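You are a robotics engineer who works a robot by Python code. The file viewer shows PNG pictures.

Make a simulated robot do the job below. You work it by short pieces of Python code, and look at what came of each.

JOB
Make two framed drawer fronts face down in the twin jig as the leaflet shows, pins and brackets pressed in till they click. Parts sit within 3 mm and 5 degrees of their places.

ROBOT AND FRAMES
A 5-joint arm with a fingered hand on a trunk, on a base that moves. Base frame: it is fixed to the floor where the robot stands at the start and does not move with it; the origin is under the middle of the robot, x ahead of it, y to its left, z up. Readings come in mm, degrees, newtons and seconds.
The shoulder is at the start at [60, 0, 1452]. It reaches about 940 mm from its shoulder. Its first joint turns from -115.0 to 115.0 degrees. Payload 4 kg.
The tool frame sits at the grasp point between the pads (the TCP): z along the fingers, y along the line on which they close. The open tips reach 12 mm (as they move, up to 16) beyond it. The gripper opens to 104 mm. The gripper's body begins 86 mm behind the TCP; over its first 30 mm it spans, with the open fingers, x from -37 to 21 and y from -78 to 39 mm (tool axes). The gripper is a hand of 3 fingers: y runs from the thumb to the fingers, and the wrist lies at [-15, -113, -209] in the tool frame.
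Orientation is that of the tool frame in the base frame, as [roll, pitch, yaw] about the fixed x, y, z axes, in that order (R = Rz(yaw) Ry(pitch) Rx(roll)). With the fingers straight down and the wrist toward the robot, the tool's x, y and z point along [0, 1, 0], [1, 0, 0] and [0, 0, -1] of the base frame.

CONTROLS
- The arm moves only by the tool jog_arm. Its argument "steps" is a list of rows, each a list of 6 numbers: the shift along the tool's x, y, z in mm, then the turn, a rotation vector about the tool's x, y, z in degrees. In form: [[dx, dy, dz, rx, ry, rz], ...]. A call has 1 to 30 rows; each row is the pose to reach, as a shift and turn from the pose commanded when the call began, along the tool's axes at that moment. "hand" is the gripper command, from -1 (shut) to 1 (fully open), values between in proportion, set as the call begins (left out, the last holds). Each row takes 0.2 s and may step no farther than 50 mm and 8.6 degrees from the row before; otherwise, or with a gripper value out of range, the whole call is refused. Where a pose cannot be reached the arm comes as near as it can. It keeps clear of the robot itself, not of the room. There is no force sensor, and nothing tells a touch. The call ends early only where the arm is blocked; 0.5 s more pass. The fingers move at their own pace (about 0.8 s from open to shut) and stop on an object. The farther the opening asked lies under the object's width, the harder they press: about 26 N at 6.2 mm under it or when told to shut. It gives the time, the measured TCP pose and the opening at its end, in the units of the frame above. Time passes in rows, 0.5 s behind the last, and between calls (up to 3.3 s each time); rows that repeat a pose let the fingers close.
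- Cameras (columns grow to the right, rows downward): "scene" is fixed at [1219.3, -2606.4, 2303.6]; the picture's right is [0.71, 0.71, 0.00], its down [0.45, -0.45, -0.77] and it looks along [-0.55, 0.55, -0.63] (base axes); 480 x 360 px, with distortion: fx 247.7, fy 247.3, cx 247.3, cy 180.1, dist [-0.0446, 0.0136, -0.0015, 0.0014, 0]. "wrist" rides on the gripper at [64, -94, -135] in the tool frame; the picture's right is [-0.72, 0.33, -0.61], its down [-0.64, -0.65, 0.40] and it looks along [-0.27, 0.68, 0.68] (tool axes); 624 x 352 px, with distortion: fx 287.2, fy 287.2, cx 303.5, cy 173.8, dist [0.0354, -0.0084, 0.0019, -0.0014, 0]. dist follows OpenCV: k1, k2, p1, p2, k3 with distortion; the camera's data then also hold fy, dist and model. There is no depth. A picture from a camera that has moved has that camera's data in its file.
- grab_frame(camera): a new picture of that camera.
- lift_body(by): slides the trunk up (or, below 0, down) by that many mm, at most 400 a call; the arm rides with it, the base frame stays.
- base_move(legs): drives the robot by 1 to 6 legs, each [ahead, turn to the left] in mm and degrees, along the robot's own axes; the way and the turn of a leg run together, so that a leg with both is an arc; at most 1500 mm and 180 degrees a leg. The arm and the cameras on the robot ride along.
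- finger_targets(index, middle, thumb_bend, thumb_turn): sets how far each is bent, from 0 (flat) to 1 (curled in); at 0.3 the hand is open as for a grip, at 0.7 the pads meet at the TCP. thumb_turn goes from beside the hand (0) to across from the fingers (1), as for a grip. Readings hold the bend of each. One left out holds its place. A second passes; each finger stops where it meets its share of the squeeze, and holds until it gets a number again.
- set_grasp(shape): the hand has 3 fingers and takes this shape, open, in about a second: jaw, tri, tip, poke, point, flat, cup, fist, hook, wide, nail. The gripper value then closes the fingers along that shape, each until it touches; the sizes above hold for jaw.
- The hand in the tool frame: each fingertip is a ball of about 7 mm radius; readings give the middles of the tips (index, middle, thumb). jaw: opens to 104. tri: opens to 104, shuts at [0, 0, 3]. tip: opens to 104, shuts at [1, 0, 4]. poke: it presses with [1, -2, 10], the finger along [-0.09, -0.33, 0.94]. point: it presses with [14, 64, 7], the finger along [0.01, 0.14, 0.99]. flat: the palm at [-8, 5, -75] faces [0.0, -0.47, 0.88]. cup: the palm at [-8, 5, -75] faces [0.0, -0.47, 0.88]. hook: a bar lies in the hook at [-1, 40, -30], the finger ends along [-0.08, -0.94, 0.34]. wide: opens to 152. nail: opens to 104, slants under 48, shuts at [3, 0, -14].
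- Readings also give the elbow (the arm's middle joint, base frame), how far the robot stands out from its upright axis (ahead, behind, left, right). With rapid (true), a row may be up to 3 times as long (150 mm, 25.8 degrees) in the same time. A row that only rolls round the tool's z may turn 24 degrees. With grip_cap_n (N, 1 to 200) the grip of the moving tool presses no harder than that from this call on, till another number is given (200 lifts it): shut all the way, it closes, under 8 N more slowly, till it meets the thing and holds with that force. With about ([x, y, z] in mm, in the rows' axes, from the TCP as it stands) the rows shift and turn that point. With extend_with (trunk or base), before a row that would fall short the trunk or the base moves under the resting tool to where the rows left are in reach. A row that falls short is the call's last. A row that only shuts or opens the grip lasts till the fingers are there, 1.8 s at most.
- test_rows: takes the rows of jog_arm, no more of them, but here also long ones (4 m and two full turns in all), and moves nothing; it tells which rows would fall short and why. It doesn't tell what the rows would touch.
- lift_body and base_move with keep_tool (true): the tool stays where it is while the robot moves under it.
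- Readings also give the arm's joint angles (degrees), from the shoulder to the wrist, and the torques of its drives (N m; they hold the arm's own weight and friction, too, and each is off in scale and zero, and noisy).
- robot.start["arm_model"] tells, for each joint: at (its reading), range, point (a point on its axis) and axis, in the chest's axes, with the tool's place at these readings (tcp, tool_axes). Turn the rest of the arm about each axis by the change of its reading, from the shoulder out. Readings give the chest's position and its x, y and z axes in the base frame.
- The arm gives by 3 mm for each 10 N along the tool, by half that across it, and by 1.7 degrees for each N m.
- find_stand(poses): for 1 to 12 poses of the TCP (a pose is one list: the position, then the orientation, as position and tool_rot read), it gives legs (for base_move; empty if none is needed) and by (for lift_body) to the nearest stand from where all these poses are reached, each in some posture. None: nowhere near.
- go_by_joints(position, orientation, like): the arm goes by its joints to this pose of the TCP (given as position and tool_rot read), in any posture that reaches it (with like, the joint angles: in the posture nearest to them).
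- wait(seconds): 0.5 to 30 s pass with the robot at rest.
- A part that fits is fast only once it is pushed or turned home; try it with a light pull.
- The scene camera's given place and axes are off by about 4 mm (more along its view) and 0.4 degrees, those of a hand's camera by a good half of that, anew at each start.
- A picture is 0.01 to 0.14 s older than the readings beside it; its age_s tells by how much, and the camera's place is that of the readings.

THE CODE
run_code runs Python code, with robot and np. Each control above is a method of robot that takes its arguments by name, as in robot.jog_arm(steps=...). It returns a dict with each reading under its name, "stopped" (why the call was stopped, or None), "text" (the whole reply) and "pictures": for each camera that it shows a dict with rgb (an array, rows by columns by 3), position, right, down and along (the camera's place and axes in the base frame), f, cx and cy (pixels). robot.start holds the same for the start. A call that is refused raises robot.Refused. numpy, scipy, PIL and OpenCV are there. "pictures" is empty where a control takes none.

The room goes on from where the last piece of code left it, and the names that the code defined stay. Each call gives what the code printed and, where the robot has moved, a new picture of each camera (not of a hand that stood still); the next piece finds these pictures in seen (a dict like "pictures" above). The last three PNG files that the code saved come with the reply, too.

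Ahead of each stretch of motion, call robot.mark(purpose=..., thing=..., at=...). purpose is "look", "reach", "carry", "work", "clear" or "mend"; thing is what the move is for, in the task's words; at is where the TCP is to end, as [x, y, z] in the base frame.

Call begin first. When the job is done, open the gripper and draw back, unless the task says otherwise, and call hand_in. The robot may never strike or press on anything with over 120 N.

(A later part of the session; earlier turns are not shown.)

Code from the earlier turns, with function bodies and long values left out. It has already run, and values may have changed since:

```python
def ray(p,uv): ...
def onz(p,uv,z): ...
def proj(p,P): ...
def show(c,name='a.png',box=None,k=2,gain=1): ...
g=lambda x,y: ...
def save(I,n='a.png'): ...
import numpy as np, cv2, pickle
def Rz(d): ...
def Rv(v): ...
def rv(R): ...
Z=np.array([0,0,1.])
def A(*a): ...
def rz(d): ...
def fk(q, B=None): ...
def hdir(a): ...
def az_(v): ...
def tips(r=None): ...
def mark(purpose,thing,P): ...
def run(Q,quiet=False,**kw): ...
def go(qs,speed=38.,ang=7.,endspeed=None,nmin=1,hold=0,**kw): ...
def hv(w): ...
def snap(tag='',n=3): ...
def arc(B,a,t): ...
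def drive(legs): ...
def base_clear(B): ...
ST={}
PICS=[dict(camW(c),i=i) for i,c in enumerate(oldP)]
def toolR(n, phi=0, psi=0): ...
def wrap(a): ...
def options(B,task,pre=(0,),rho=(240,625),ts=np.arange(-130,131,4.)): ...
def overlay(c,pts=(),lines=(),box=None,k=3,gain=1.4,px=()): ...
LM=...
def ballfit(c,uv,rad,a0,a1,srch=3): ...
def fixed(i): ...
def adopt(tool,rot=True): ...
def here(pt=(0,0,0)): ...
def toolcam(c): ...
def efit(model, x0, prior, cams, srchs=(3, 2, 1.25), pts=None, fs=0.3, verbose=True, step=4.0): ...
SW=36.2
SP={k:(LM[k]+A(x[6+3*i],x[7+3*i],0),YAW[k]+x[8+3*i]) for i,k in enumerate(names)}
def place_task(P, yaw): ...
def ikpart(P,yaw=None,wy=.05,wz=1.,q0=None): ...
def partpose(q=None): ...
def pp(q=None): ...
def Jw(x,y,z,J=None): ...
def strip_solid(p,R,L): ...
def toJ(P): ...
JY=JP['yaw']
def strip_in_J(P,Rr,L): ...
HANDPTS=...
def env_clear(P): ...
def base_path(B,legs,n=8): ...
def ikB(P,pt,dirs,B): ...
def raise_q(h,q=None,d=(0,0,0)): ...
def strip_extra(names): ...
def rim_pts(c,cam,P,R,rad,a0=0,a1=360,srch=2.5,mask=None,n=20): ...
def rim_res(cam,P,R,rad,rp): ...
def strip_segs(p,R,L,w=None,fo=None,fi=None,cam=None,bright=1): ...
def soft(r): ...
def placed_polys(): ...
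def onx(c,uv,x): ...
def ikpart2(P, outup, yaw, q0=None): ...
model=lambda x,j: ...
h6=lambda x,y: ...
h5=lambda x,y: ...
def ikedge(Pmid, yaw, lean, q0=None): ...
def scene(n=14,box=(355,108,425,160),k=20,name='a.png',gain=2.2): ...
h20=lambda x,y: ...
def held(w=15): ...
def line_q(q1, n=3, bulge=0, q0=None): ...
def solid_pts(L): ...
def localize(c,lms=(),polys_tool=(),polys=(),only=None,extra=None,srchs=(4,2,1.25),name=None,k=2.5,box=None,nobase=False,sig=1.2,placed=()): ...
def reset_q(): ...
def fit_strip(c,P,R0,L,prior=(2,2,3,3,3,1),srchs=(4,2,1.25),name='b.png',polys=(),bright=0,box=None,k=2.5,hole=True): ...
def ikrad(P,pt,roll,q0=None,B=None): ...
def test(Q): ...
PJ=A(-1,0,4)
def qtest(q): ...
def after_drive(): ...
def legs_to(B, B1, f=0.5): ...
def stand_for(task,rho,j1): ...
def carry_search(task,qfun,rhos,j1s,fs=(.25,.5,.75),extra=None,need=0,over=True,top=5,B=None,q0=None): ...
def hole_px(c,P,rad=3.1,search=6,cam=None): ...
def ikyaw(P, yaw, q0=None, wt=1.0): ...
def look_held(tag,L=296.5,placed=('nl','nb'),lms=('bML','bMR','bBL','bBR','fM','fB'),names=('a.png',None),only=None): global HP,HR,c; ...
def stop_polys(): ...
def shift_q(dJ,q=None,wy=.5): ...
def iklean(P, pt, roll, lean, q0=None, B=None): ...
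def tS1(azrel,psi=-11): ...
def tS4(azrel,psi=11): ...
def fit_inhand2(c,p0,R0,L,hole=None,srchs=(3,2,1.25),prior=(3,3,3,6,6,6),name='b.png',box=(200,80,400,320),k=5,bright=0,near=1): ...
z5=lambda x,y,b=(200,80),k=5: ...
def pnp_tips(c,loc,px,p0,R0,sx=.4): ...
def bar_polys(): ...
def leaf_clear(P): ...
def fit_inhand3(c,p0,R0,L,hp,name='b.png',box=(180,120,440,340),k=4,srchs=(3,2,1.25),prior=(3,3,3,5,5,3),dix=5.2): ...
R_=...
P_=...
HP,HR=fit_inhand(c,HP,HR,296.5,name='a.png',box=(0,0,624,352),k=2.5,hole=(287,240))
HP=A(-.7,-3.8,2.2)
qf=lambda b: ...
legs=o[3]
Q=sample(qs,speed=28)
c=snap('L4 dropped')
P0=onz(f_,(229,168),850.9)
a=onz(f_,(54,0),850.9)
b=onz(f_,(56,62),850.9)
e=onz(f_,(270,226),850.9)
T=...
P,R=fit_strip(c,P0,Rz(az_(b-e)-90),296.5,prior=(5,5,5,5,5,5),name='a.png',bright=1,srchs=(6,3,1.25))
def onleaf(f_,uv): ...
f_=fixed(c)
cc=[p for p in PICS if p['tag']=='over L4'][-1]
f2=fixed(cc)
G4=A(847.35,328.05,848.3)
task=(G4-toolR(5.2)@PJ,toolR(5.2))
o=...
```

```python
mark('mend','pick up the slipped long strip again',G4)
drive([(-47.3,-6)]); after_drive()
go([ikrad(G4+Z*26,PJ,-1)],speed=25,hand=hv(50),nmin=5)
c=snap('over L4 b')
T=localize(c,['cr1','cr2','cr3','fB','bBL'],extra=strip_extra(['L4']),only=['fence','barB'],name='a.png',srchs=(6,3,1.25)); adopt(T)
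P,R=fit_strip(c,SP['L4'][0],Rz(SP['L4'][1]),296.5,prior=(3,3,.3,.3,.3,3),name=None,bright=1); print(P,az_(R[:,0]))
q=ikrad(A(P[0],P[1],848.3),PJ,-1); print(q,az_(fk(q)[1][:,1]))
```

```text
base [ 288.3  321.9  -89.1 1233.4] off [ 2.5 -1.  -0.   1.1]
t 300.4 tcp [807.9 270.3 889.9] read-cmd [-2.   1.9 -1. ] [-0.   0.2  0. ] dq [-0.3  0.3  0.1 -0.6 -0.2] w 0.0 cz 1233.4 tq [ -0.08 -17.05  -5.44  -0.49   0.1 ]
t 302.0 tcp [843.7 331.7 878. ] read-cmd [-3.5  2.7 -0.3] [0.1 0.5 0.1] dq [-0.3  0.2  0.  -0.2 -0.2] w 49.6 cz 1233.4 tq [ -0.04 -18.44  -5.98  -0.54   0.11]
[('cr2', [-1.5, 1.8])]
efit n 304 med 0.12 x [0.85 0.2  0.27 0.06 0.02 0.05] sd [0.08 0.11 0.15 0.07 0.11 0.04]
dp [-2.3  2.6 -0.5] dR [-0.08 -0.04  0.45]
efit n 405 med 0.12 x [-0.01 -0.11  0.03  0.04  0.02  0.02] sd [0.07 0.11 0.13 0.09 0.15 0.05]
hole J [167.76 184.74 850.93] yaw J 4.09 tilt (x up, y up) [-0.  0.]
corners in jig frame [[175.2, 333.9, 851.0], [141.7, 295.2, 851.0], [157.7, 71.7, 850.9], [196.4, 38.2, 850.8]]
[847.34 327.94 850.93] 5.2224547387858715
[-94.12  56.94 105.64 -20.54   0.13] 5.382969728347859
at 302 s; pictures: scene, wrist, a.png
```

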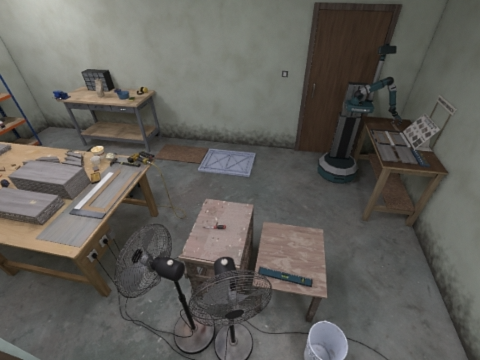

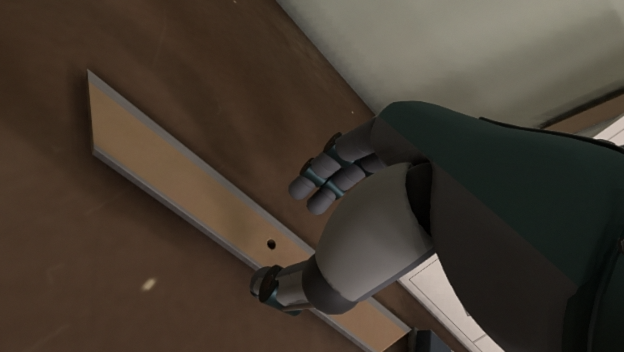

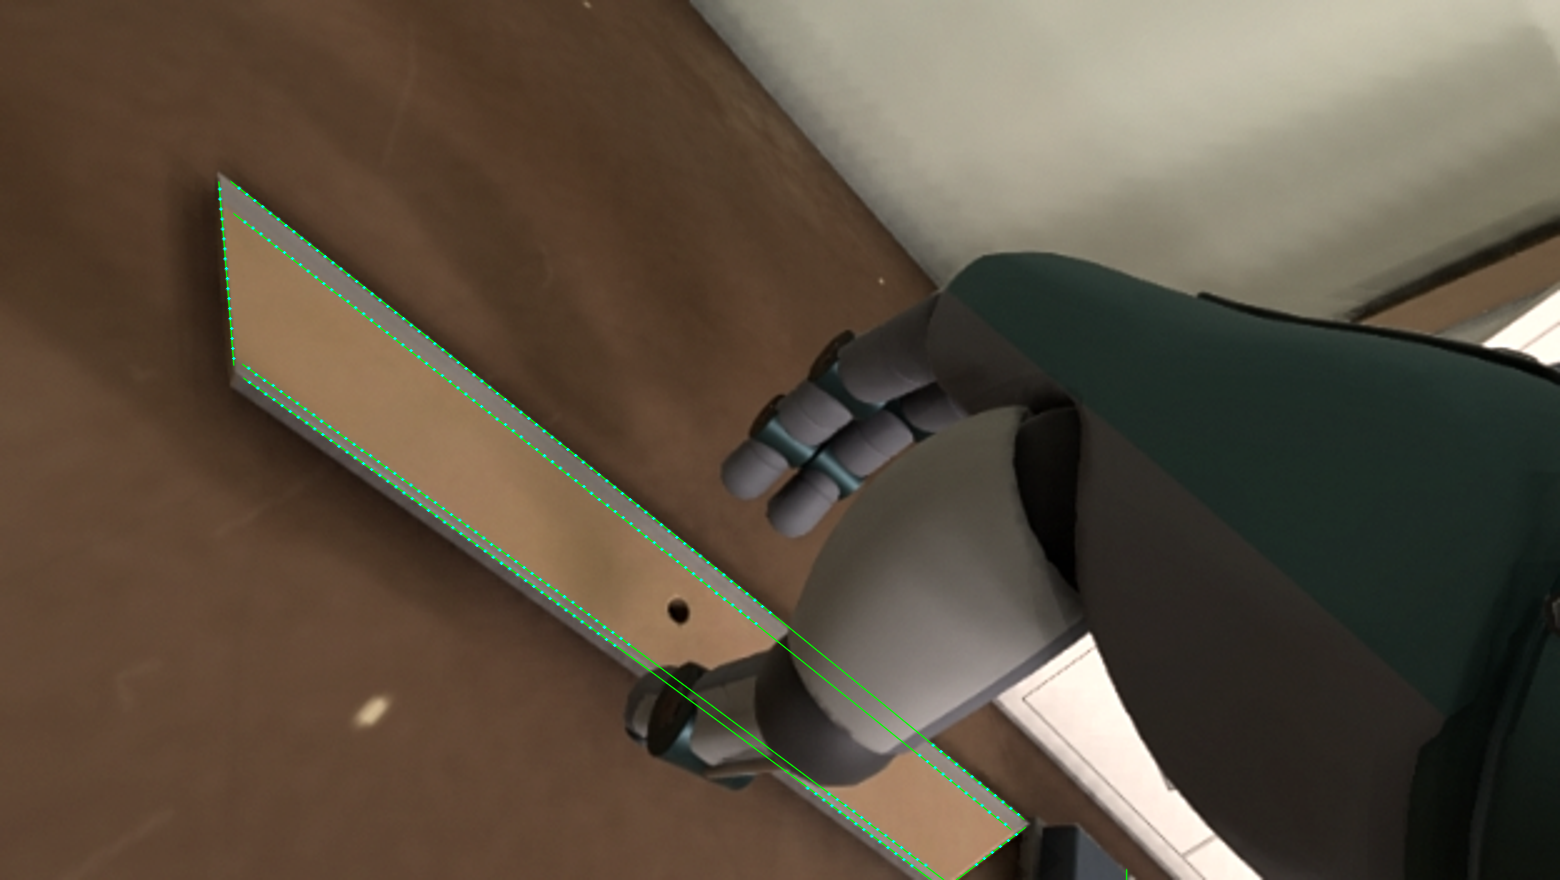

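```python
G4=A(847.35,327.95,848.2)
Gg=G4+hdir(95.2)*.8
go([ikrad(Gg+Z*h,PJ,-1) for h in (10,0)],speed=14,endspeed=2.5)
run([ST['q']]*11,hand=-1,grip_cap_n=6); held()
mark('carry','last long frame strip to the far bay',Jw(143,-149,868))
go([raise_q(h) for h in (6,18,38)],speed=10,endspeed=4); held(); print(tips())
c=snap('L4 lifted b')
def segs2(p,R,L,cam):
    S=strip_segs(p,R,L,cam=cam,bright=0); f=lambda x,y,z=0:p+R@A(x,y,z); w=SW; h=L/2; out=S[:2]
    for i,((a,b,nr),s_) in enumerate(zip([((w/2,-h+3),(w/2,h-3),A(1,0,0)),((w/2-2,h-2),(-w/2+1,h-w+1),A(-1,1,0)),((-w/2,h-w-2),(-w/2,-h+w+2),A(-1,0,0)),((-w/2+1,-h+w-1),(w/2-2,-h+2),A(-1,-1,0))],S[2:])):
        fac=(cam-f(*a))@(R@nr)>0
        if fac and i in(1,3): out.append((f(*a,-8.9),f(*b,-8.9),0))
        elif not fac: out.append(s_)
    return out
def fit_inhand4(c,p0,R0,L,hole,name='b.png',srchs=(3,2,1.25),prior=(3,3,3,4,4,4)):
    tc=toolcam(c); model=lambda x,j:(tc,segs2(p0+x[:3],R0@Rv(x[3:]),L,tc['position']))
    hp=ballfit(c,np.array(hole,float),5.2,0,350,srch=2.5)[0]; hp=ballfit(c,hp,5.2,0,350,srch=1.5)[0]
    pts=lambda x:(proj(tc,p0+x[:3])[0]-hp)*2
    x=efit(model,np.zeros(6),prior,[tc],srchs,pts,step=3); p,R=p0+x[:3],R0@Rv(x[3:]); print('hole',hp,'res',pts(x)/2,'tips',[(R.T@(a-p)).round(1) for a in tips(c['r'])[[0,2]]])
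    if name: save(overlay(tc,lines=[[s_[0],s_[1]] for s_ in model(x,0)[1]],px=[m[2] for m in efit.M[0]]+[hp],k=2.5,gain=1.6),name)
    return p,R
HP=A(-1.5,-4.2,2.6); HR=fk(ST['q'])[1].T@Rz(5.2)
HP,HR=fit_inhand4(c,HP,HR,296.5,(287.5,239),name='a.png'); print(HP); pp()
```

```text
t 303.5 tcp [847.2 329.2 852.3] read-cmd [ 0.1 -0.5  0.1] [-0.   0.1 -0.3] dq [-0.3  0.  -0.   0.  -0. ] w 50.4 cz 1233.5 tq [ -0.39 -15.26  -4.87   0.05   0.07]
t 306.1 tcp [846.9 329.7 852.2] read-cmd [-0.2 -0.1  0. ] [ 0.2  0.4 -0.2] dq [-0.3  0.  -0.   0.2 -0. ] w 28.4 cz 1233.4 tq [ -0.12 -16.4   -4.98  -0.19   0.04]
t 307.8 tcp [848.3 329.2 888.1] read-cmd [ 1.2 -0.5 -2.1] [ 0.1  0.1 -0.3] dq [-0.3  0.2  0.1 -0.3 -0. ] w 28.0 cz 1233.4 tq [  0.28 -19.    -6.51  -0.4    0.06]
[[  4.9  15.1   3.2]
 [-10.9  16.1   3.5]
 [ -0.4 -31.6   2.9]]
efit n 46 med 0.59 x [ 1.27  1.8  -0.08  0.94  3.23 -0.88] sd [0.94 1.34 2.03 1.26 2.68 0.96]
hole [287.62 235.44] res [-0.04  0.05] tips [array([17.4,  5.5,  0.5]), array([-29.1,  -0.8,  -2.5])]
[-0.23 -2.4   2.52]
part [844.8 329.3 887.6] yaw 4.34 tilt (x up, y up) [-3.2  0.9]
at 308 s; pictures: scene, wrist, a.png
```

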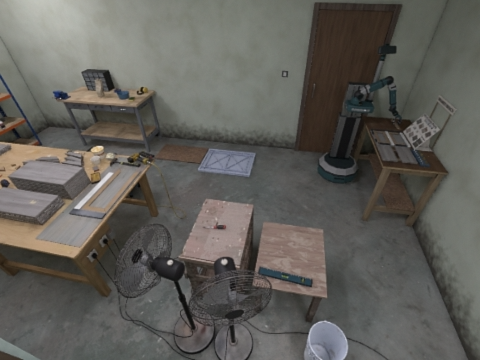

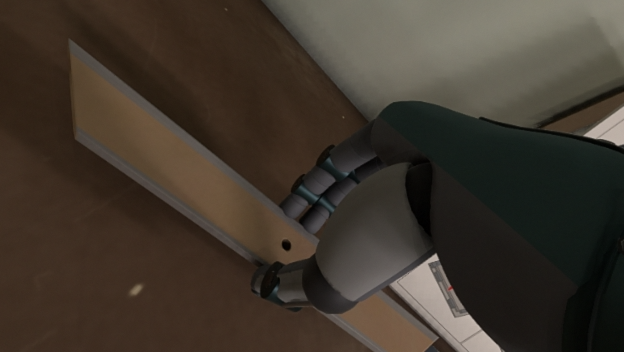

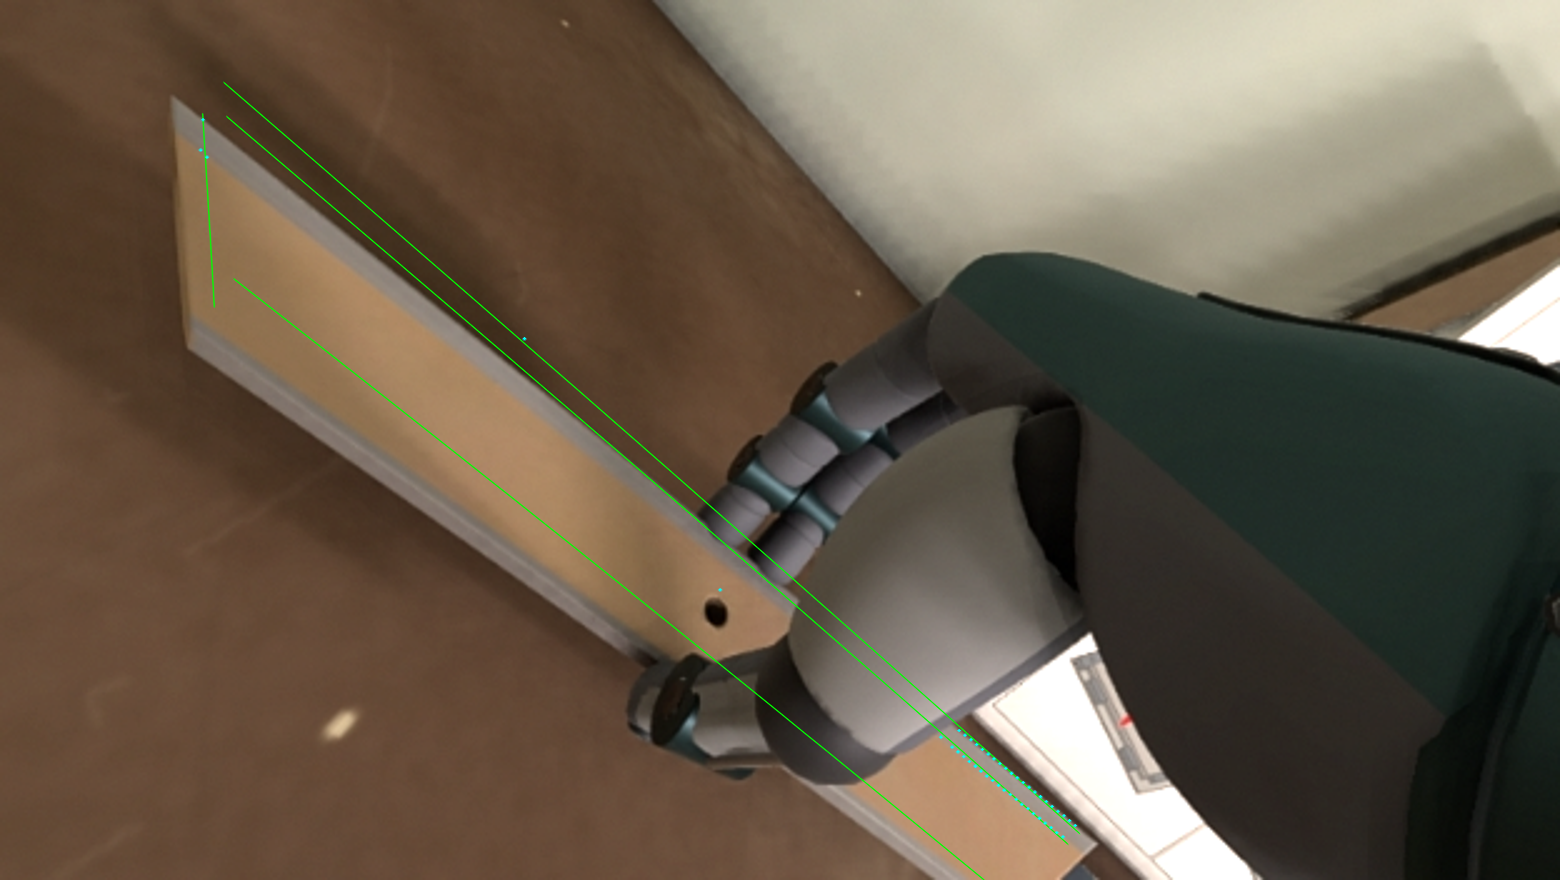

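```python
HP=A(-.5,-8,2.6); HR=fk(ST['q'])[1].T@Rz(5.2)
HP,HR=fit_inhand4(c,HP,HR,296.5,(286,244.4),name='a.png',srchs=(5,3,2,1.25)); print(HP); pp()
Pt=Jw(143,-148.8,890); task=place_task(Pt,JY)
qf=lambda b: ikB(Pt,HP,[(HR[:,2],Z,1.)],b)
ex=solid_pts(296.5)
out=carry_search(task,qf,[390,405,420,435,450],[-90,-92,-94],extra=ex,need=5,top=10)
```

```text
efit n 329 med 0.13 x [-1.15  0.2  -0.13 -0.11 -0.32  0.63] sd [0.15 0.19 0.3  0.18 0.19 0.13]
hole [285.91 244.51] res [ 0.14 -0.14] tips [array([22.9,  6.4, -0.4]), array([-23.8,   1.4,  -0.7])]
[-1.65 -7.8   2.47]
part [839.6 327.4 887.6] yaw 5.83 tilt (x up, y up) [ 0.3 -0.1]
482 rho 435 j1 -92 legs [[72.5, -0.5], [217.6, -1.5]] B [288.  32. -91.] clear 9 off 0 len 334
482 rho 435 j1 -92 legs [[145.1, -1.0], [145.1, -1.0]] B [288.  32. -91.] clear 9 off 0 len 334
482 rho 435 j1 -92 legs [[217.6, -1.5], [72.5, -0.5]] B [288.  32. -91.] clear 9 off 0 len 334
485 rho 450 j1 -94 legs [[72.7, -4.1], [218.1, 0.1]] B [275.  31. -93.] clear 8 off 0 len 333
486 rho 435 j1 -90 legs [[72.5, -2.9], [217.6, 2.9]] B [286.  32. -89.] clear 9 off 0 len 333
486 rho 435 j1 -90 legs [[145.1, -2.9], [145.1, 2.9]] B [286.  32. -89.] clear 9 off 0 len 333
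486 rho 435 j1 -90 legs [[217.6, -2.9], [72.5, 2.9]] B [286.  32. -89.] clear 9 off 0 len 333
488 rho 450 j1 -94 legs [[145.4, -5.1], [145.4, 1.1]] B [275.  31. -93.] clear 8 off 0 len 333
491 rho 450 j1 -94 legs [[218.2, -6.1], [72.7, 2.1]] B [275.  31. -93.] clear 8 off 0 len 333
493 rho 420 j1 -90 legs [[217.6, 3.1], [72.5, -3.1]] B [301.  32. -89.] clear 8 off 0 len 339
at 308 s; pictures: a.png
```

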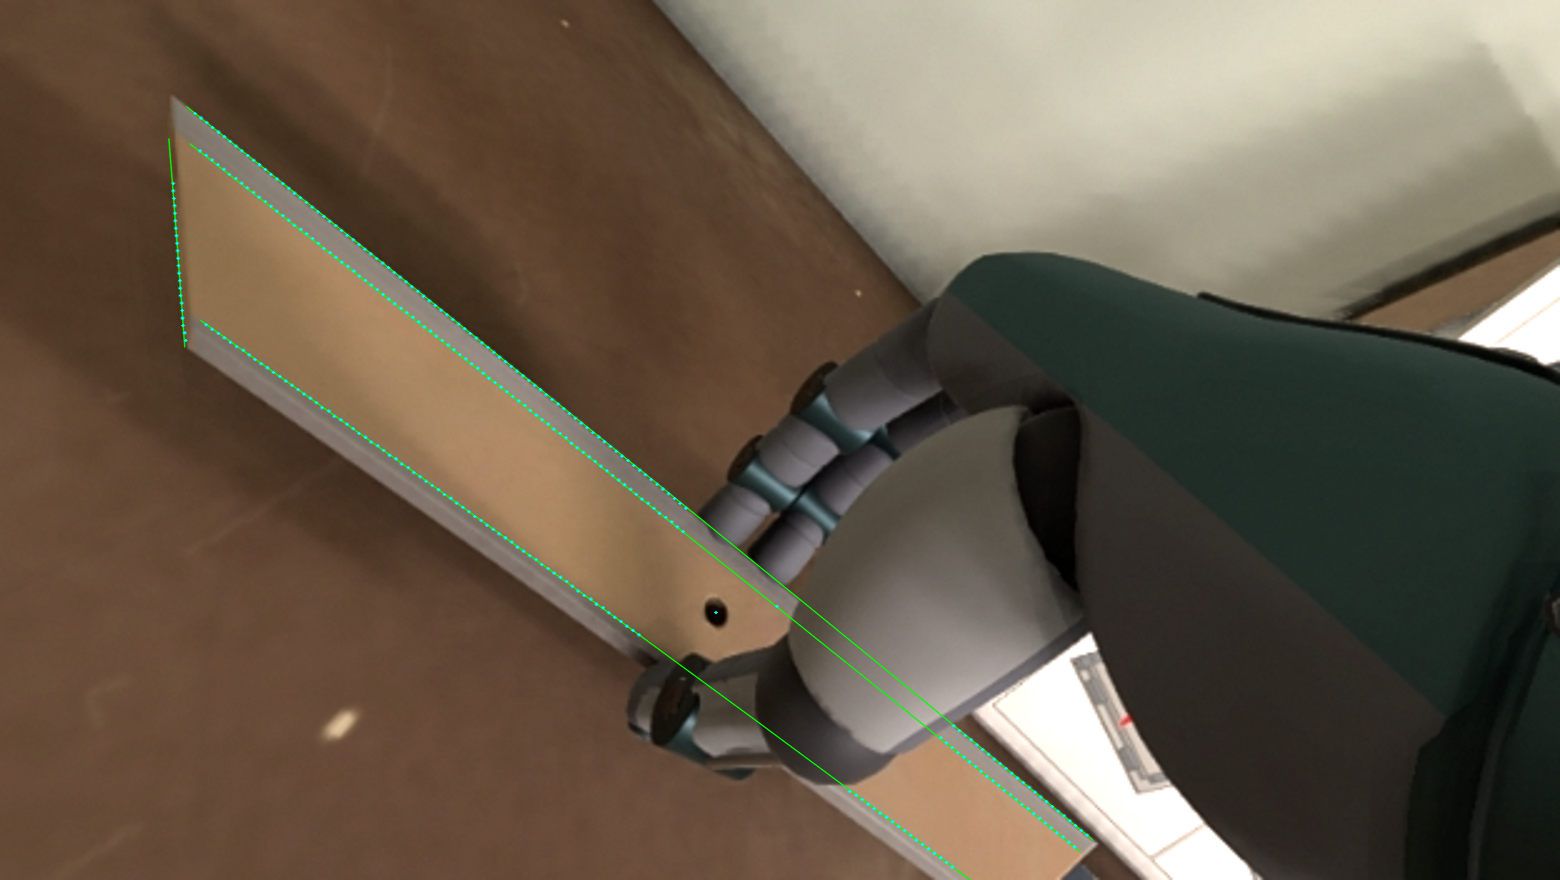

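```python
def stand_keep(Pt,yaw):
    P_,R_=partpose(); B=ST['B']; dth=wrap(yaw-az_(R_[:,0])); rel=rz(dth)@(P_-A(B[0],B[1],0)); return A(Pt[0]-rel[0],Pt[1]-rel[1],B[2]+dth,B[3])
B1=stand_keep(Jw(142,-148.8,0),JY); legs=legs_to(ST['B'],B1,.3); print(B1,legs)
Bs=base_path(ST['B'],legs,5); print([round(base_clear(b)) for b in Bs],[round(leaf_clear(np.r_[ex,HANDPTS]@fk(ST['q'],b)[1].T+fk(ST['q'],b)[0])) for b in Bs])
assert min(base_clear(b) for b in Bs)>8
drive(legs); held(); after_drive()
c=snap('L4 over bay')
HP,HR=fit_inhand4(c,HP,HR,296.5,(286,244.4)); print(HP)
T=localize(c,['bML','bBL','fB'],polys_tool=[strip_solid(HP,HR,296.5)],polys=placed_polys(),placed=['fl','ff','fr'],name='a.png',srchs=(6,3,1.25)); adopt(T); pp(); P_,R_=partpose(); print(toJ(P_)); strip_in_J(P_,R_,296.5)
```

```text
[ 278.36   33.69  -93.79 1233.4 ] [(np.float64(86.53373703678946), np.float64(-2.506854058566834)), (np.float64(201.91205308584208), np.float64(-2.1938793214604817))]
[10, 16, 33, 44, 52, 65, 79, 78, 78, 79, 79] [59, 60, 45, 26, 26, 27, 28, 30, 32, 34, 37]
base [ 278.6   33.9  -93.8 1233.7] off [ 0.2  0.2 -0.   0.3]
t 310.5 tcp [835.6  -4.7 887.7] read-cmd [-0.2 -0.1 -2.8] [-0.   0.   0.1] dq [-0.3  0.2  0.1 -0.3 -0.1] w 28.0 cz 1233.7 tq [  0.27 -18.57  -6.38  -0.52   0.03]
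efit n 331 med 0.1 x [-0.85  0.86  1.47  0.15 -1.31  0.57] sd [0.15 0.18 0.29 0.18 0.2  0.12]
hole [286.1  244.68] res [ 0.11 -0.09] tips [array([22.2,  7. ,  0.5]), array([-25.3,   1.3,   0.4])]
[-2.5  -6.94  3.94]
[('bBL', [-0.7, 0.5]), ('fB', [-1.0, 0.0])]
efit n 55 med 0.12 x [ 1.2   0.33 -0.35 -0.14 -0.02  0.04] sd [0.13 0.11 0.33 0.11 0.12 0.07]
dp [-0.9  3.1 -2.7] dR [-0.21 -0.15  0.5 ]
part [830.5  -6.6 884.2] yaw 1.72 tilt (x up, y up) [ 1.7 -0.1]
[ 144.29 -149.44  884.21]
corners in jig frame [[160.9, -1.0, 884.5], [125.1, -37.6, 883.4], [127.3, -261.7, 883.9], [163.9, -297.5, 885.0]]
at 310 s; pictures: scene, wrist, b.png, a.png
```

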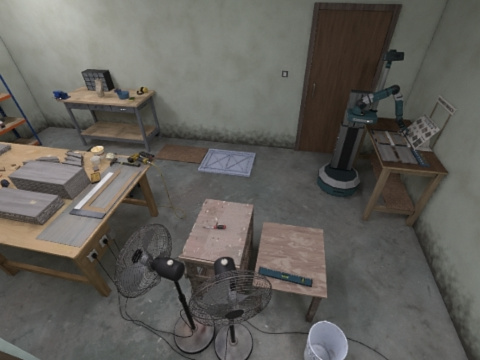

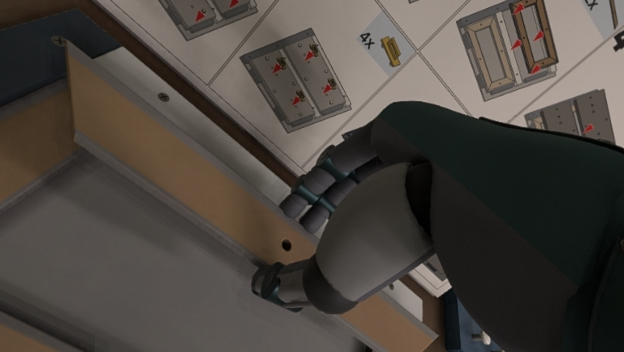

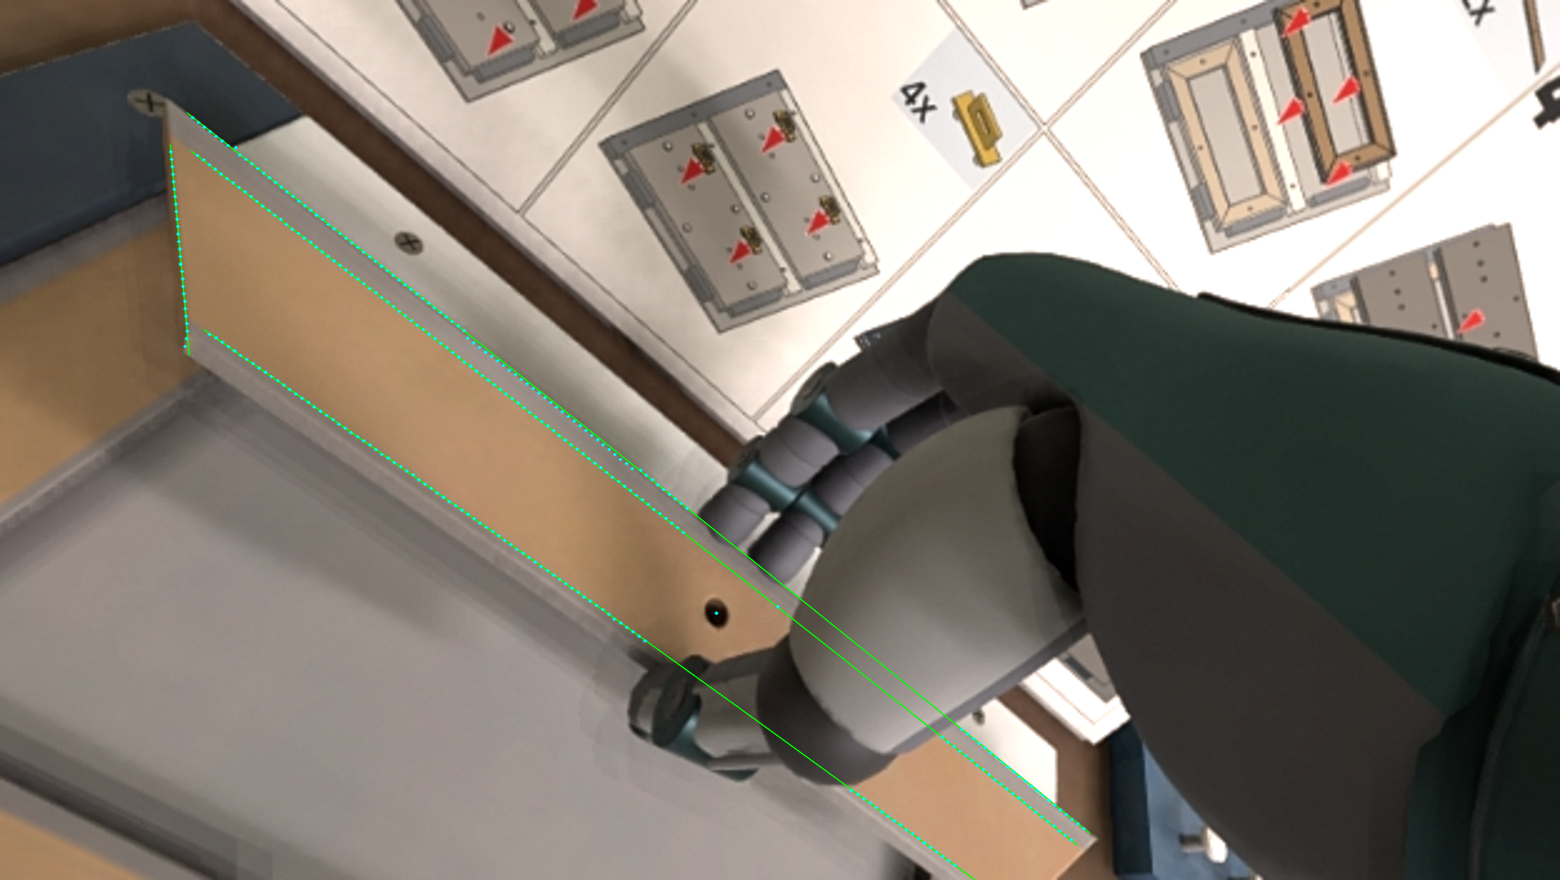

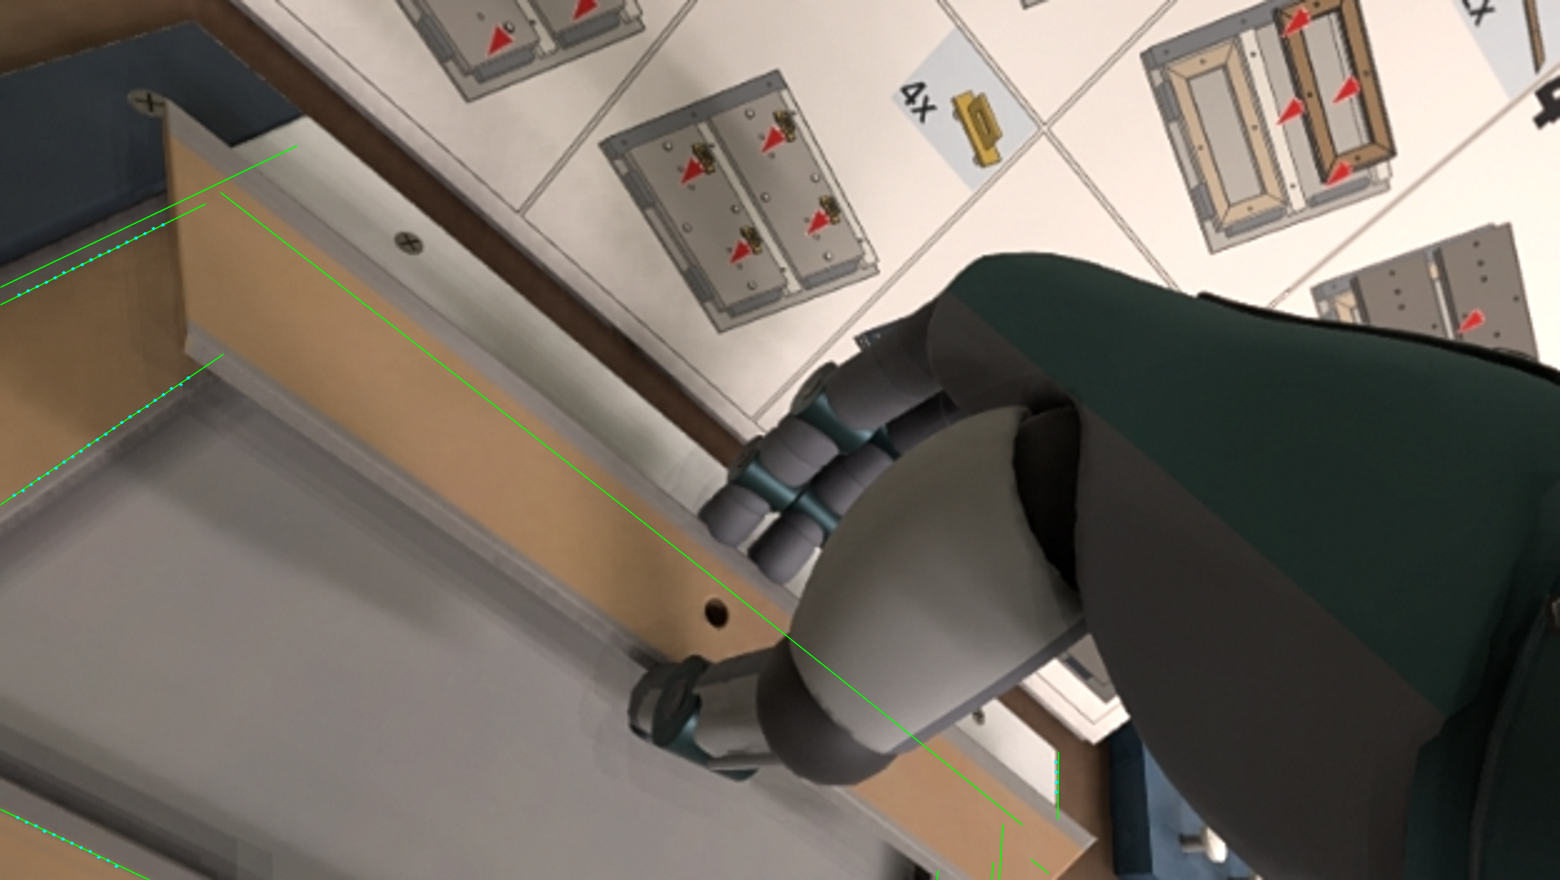

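```python
def segs2(p,R,L,cam):
    S=strip_segs(p,R,L,cam=cam,bright=0); f=lambda x,y,z=0:p+R@A(x,y,z); w=SW; h=L/2; out=S[:2]
    for i,((a,b,nr),s_) in enumerate(zip([((w/2,-h+3),(w/2,h-3),A(1,0,0)),((w/2-2,h-2),(-w/2+1,h-w+1),A(-1,1,0)),((-w/2,h-w-2),(-w/2,-h+w+2),A(-1,0,0)),((-w/2+1,-h+w-1),(w/2-2,-h+2),A(-1,-1,0))],S[2:])):
        if not(i==2 and (cam-f(*a))@(R@nr)>0): out.append(s_)
    return out
show(c,'c.png',box=(50,30,110,150),k=9,gain=2)
p_,R_=fit_inhand4(c,HP,HR,296.5,(286,244.6),srchs=(1.5,1.25,1),name='b.png'); print(p_,rv(HR.T@R_))
HP,HR=p_,R_; pp(); P_,R_=partpose(); print(toJ(P_)); strip_in_J(P_,R_,296.5)
```

```text
efit n 330 med 0.09 x [ 0.6  -0.74 -1.24 -0.01  0.82 -0.  ] sd [0.13 0.17 0.28 0.17 0.21 0.11]
hole [286.1  244.68] res [ 0.11 -0.14] tips [array([22.9,  6.4, -0.4]), array([-24.6,   0.7,  -1.2])]
[-1.9  -7.68  2.7 ] [-0.01  0.82 -0.  ]
part [829.7  -6.  885.4] yaw 1.71 tilt (x up, y up) [ 0.9 -0.1]
[ 143.53 -148.83  885.43]
corners in jig frame [[160.1, -0.4, 885.4], [124.3, -37.0, 884.9], [126.6, -261.1, 885.4], [163.1, -296.9, 886.0]]
at 310 s; pictures: c.png, b.png
```

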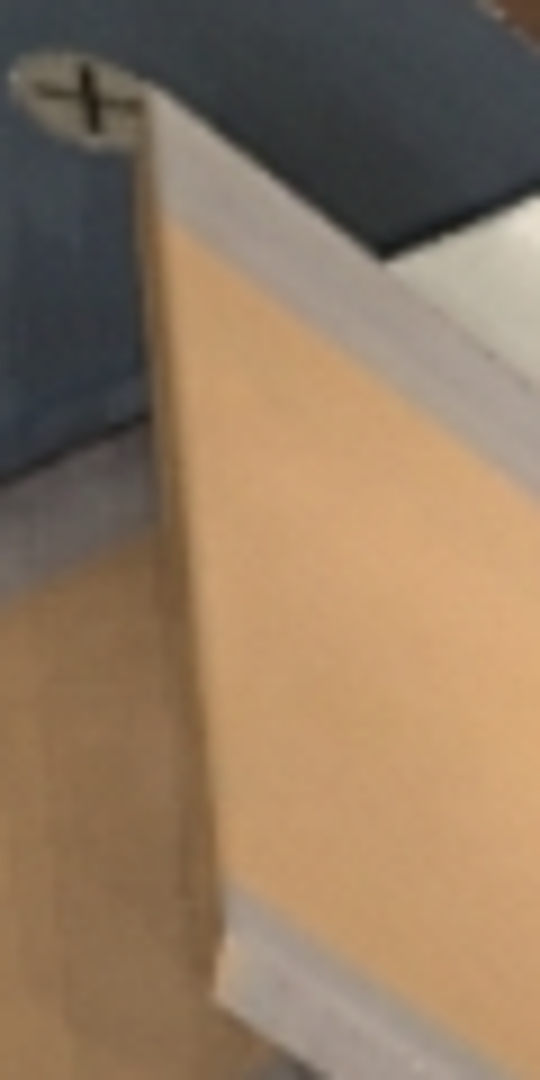

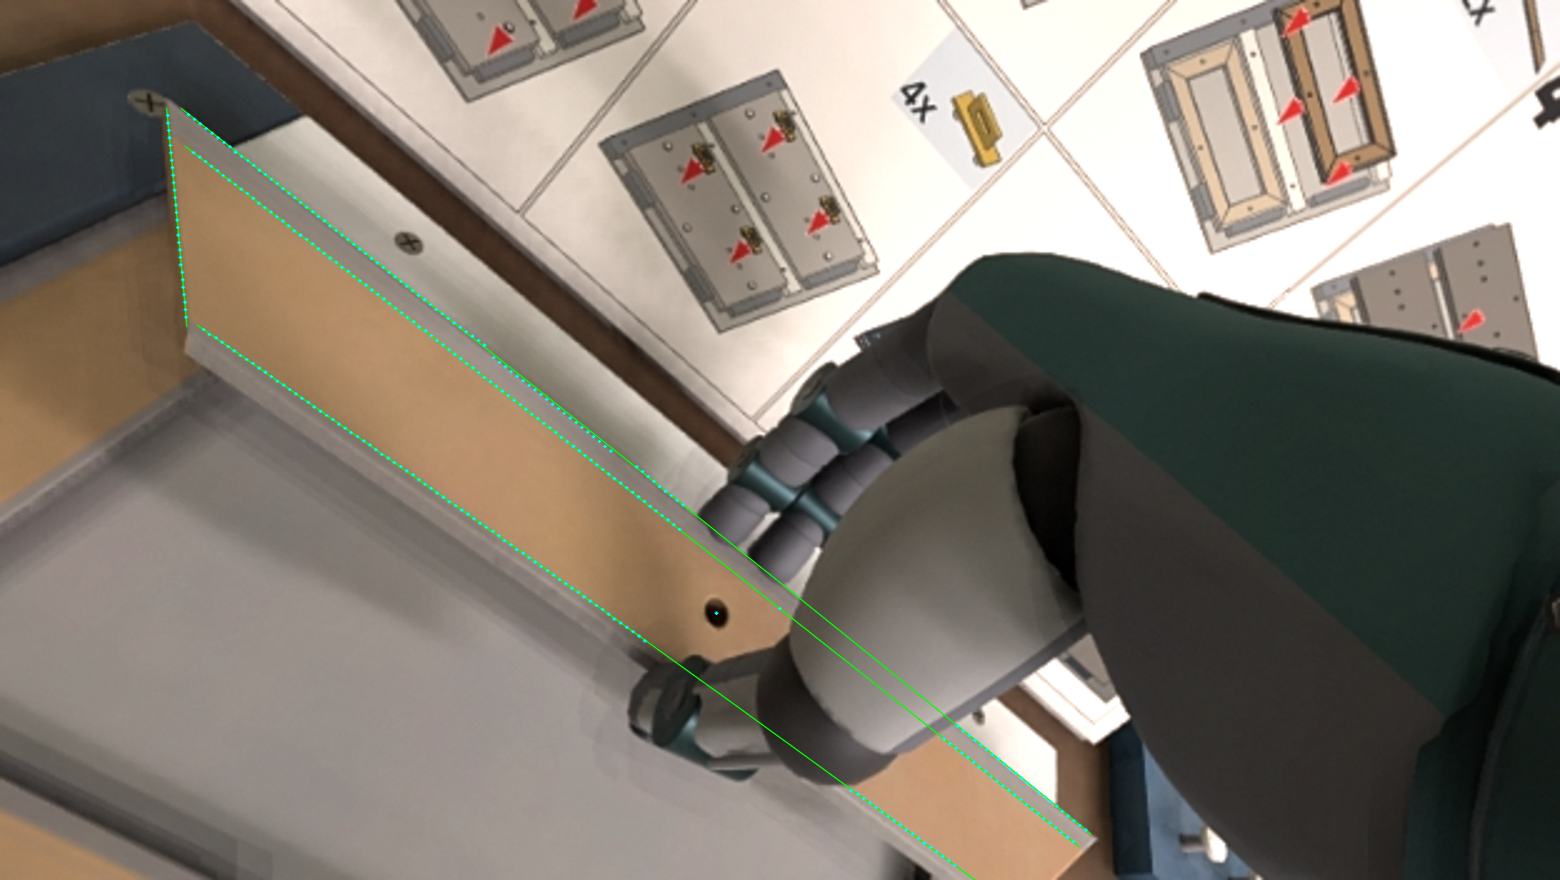

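```python
qs=[ikpart(Jw(142.2,-149.4,z)) for z in (876,866.6)]; pp(qs[-1])
go(qs,speed=7,endspeed=2.); held()
c=snap('L4 low')
p_,R_=fit_inhand4(c,HP,HR,296.5,(286,244.6),srchs=(2,1.25,1),name='b.png'); print(p_-HP,rv(HR.T@R_)); HP,HR=p_,R_
T=localize(c,['bBL','fB'],polys_tool=[strip_solid(HP,HR,296.5)],polys=placed_polys(),placed=['fl','ff','fr'],name='a.png'); adopt(T); pp(); P_,R_=partpose(); print(toJ(P_)); strip_in_J(P_,R_,296.5)
```

```text
part [828.4  -6.6 866.6] yaw 1.5 tilt (x up, y up) [0. 0.]
t 312.3 tcp [834.7  -4.4 868.7] read-cmd [-1.3  0.2 -0.6] [0.  0.1 0. ] dq [-0.3  0.3  0.1 -0.4 -0.5] w 28.0 cz 1233.7 tq [ -0.07 -19.55  -6.81  -0.44   0.05]
efit n 335 med 0.14 x [-0.01 -0.04 -0.02  0.07  0.33  0.04] sd [0.13 0.17 0.28 0.17 0.2  0.11]
hole [286.11 244.7 ] res [ 0.12 -0.1 ] tips [array([22.9,  6.4, -0.3]), array([-24.6,   0.7,  -1.3])]
[-0.01 -0.04 -0.02] [0.07 0.33 0.04]
[('bBL', [0.3, -0.6])]
efit n 118 med 0.1 x [ 0.72 -0.16 -0.2  -0.19 -0.03  0.06] sd [0.1  0.1  0.14 0.06 0.12 0.07]
dp [-1.1  2.3 -2.6] dR [-0.39 -0.2   0.63]
part [828.   -7.4 866.7] yaw 1.66 tilt (x up, y up) [-0.3 -0.1]
[ 141.87 -150.15  866.7 ]
corners in jig frame [[158.6, -1.7, 866.3], [122.7, -38.3, 866.6], [124.8, -262.4, 867.0], [161.3, -298.2, 866.9]]
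at 312 s; pictures: scene, wrist, b.png, a.png
```

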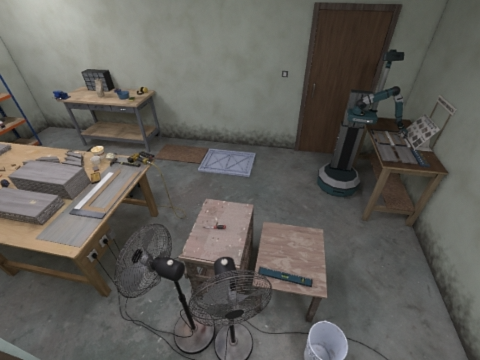

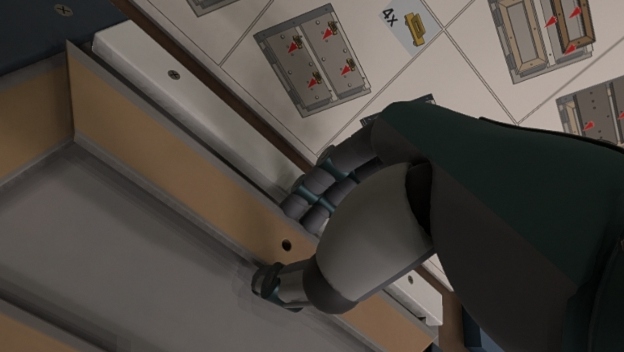

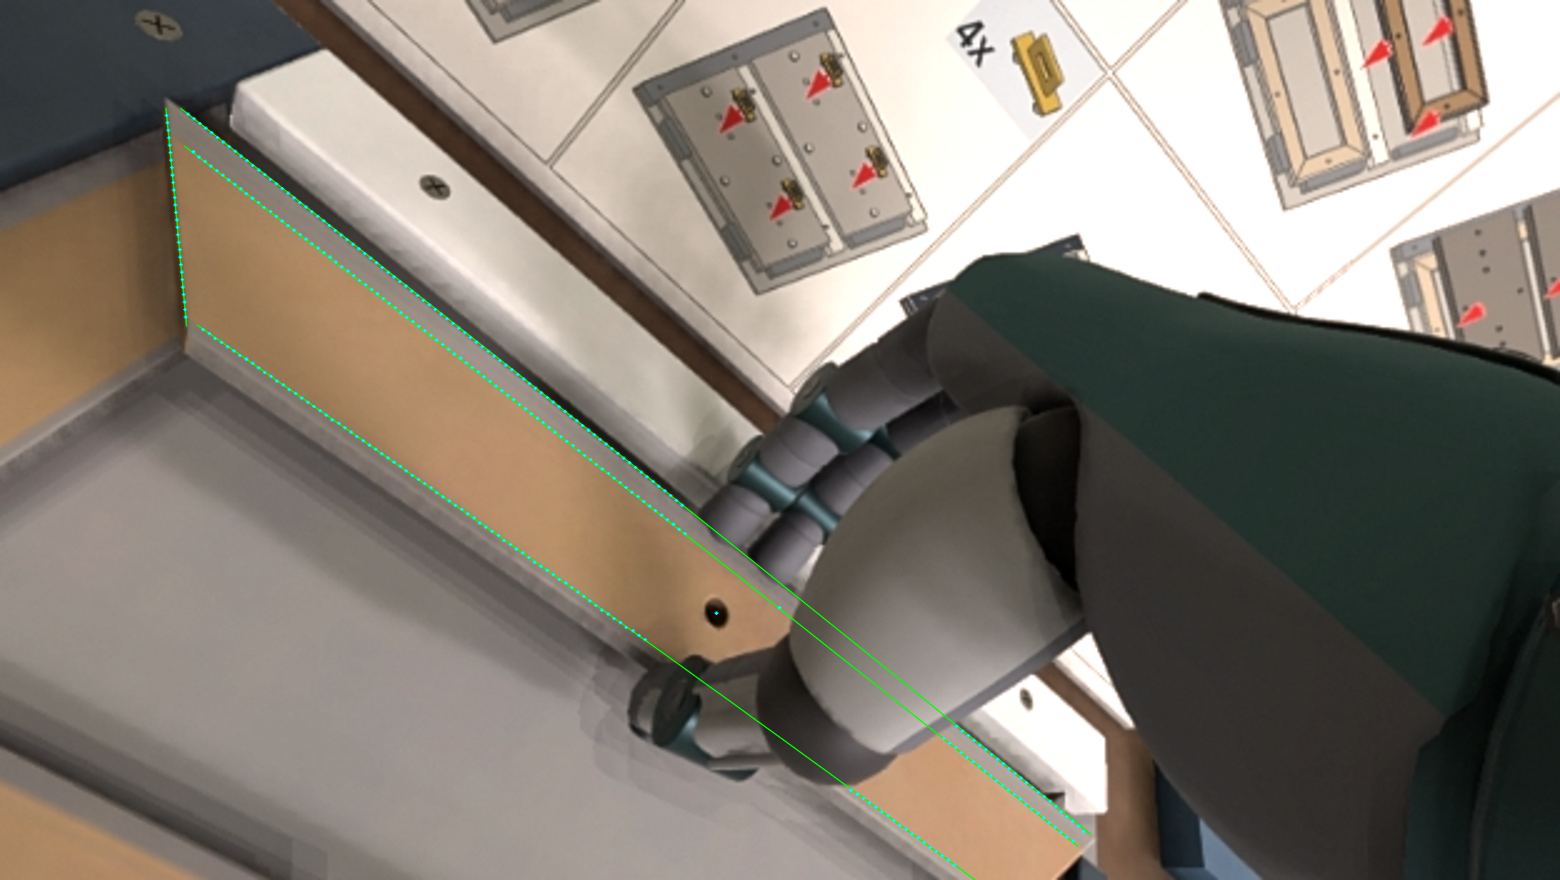

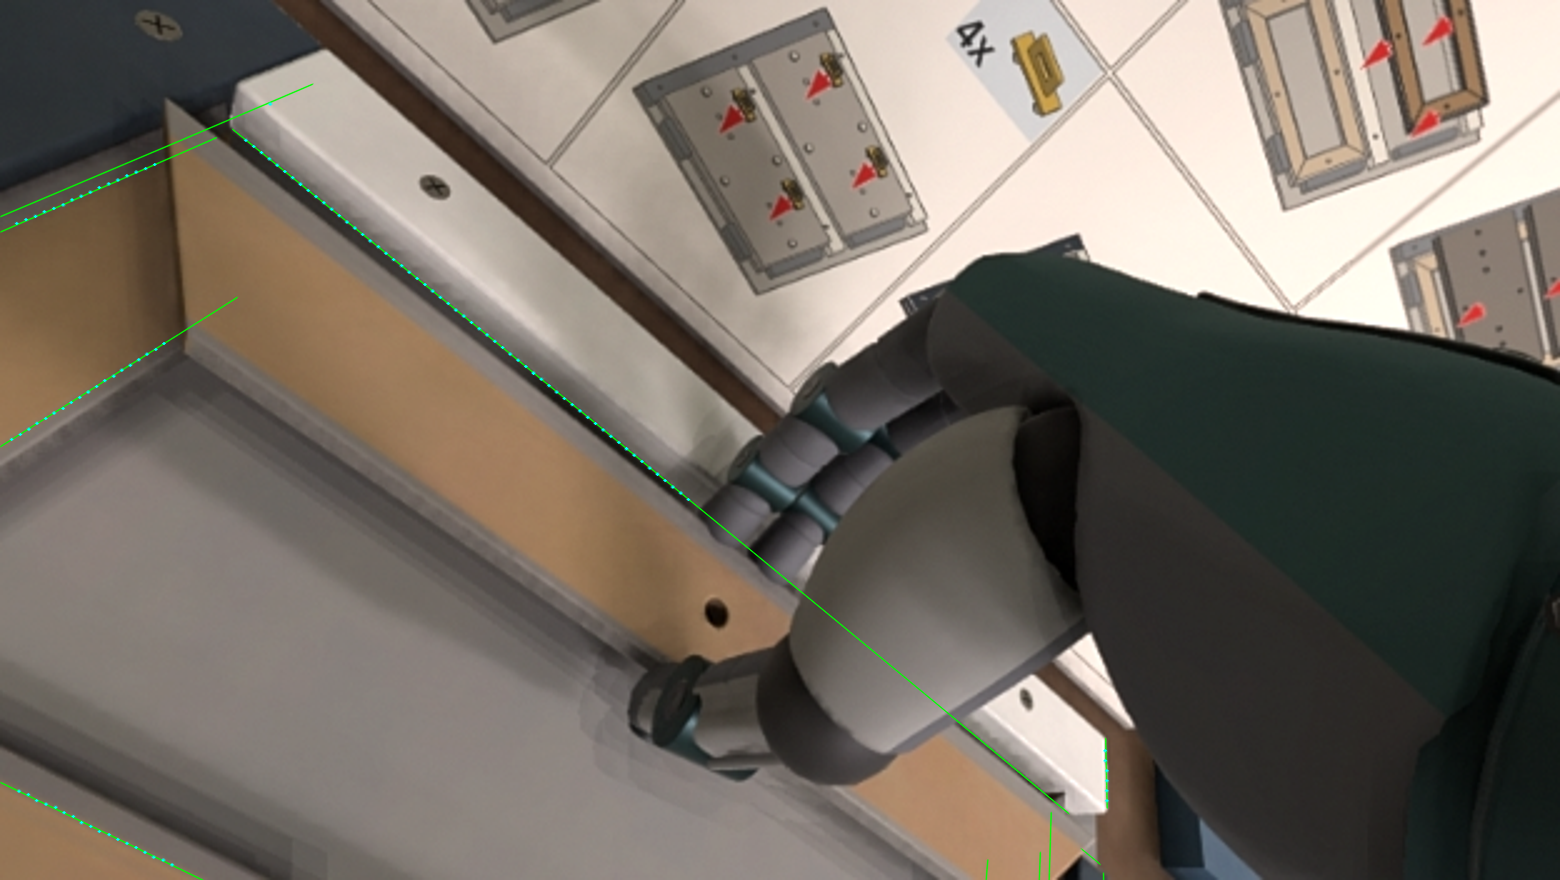

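```python
f_=fixed(c)
for k,uv in (('fB',g(158,25)),('bBL',g(434,186)),('bBR',g(1026,699))): print(k,proj(f_,LM[k])[0].round(1),np.round(uv,1))
q1=ikpart(Jw(142.2,-148.7,866.2)); q2=ikpart(Jw(142.2,-148.7,864.8)); run([q1,q2,q2]); held()
Pr,Rr=partpose()
THj=A(-.3,-30,3); th=toJ(here(THj)); print('thumb J',th)
Q=[ikrad(Jw(th[0]-dx,th[1],z),THj,r) for dx,z,r in ((2.5,th[2],-1),(4,th[2],-4),(4.5,862.5,-8),(4,860.7,-12))]
run(Q,hand=hv(38)); print(tips())
mark('work','push the last long strip home against the back bar',Jw(160,-149,868))
c=snap('L4 released')
T=localize(c,['bBL','fB'],polys=placed_polys()+[strip_solid(Pr,Rr,296.5)],placed=['fl','ff','fr'],name='b.png'); adopt(T)
P,R=fit_strip(c,Pr,Rr,296.5,prior=(2,2,.3,.3,.3,1),name='a.png',srchs=(3,1.5,1)); print([toJ(here(t)).round(1) for t in tips()])
```

```text
fB [61.6  9.8] [62.9  9.7]
bBL [172.7  74.7] [173.3  74.1]
bBR [410.  279.7] [410.1 279.3]
t 313.2 tcp [834.5  -3.8 866.4] read-cmd [-1.6  0.2 -1.1] [ 0.1  0.4 -0.1] dq [-0.2  0.3 -0.2  0.1 -0.6] w 28.0 cz 1233.7 tq [  0.17 -18.74  -6.63  -0.42   0.08]
thumb J [ 119.94 -146.91  864.27]
t 314.4 tcp [829.2  -3.  870.3] read-cmd [-1.6  1.   0.4] [ 0.3  0.2 -0.2] dq [-0.2  0.3  0.1 -0.4 -0.1] w 36.9 cz 1233.7 tq [ -0.19 -17.7   -5.56  -0.65   0.13]
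[[  5.7  26.7   3.8]
 [-11.4  25.3   3.2]
 [  0.2 -29.7   2.9]]
[('bBL', [-0.4, 0.2])]
efit n 81 med 0.13 x [ 1.61  0.29 -0.77 -0.12 -0.02 -0.  ] sd [0.09 0.11 0.18 0.06 0.12 0.07]
dp [-1.1  2.8 -2. ] dR [-0.21 -0.15  0.35]
efit n 350 med 0.07 x [ 0.87  0.43  0.4  -0.07  0.   -1.36] sd [0.1  0.11 0.1  0.07 0.12 0.07]
hole J [ 143.08 -148.29  865.2 ] yaw J -0.84 tilt (x up, y up) [-0.  -0.1]
corners in jig frame [[163.3, -0.3, 865.0], [126.6, -36.0, 865.1], [123.3, -260.1, 865.3], [159.0, -296.8, 865.4]]
[array([ 171.7, -141. ,  872.4]), array([ 170. , -158.1,  872.6]), array([ 116.3, -145.8,  861.5])]
at 314 s; pictures: scene, wrist, b.png, a.png
```

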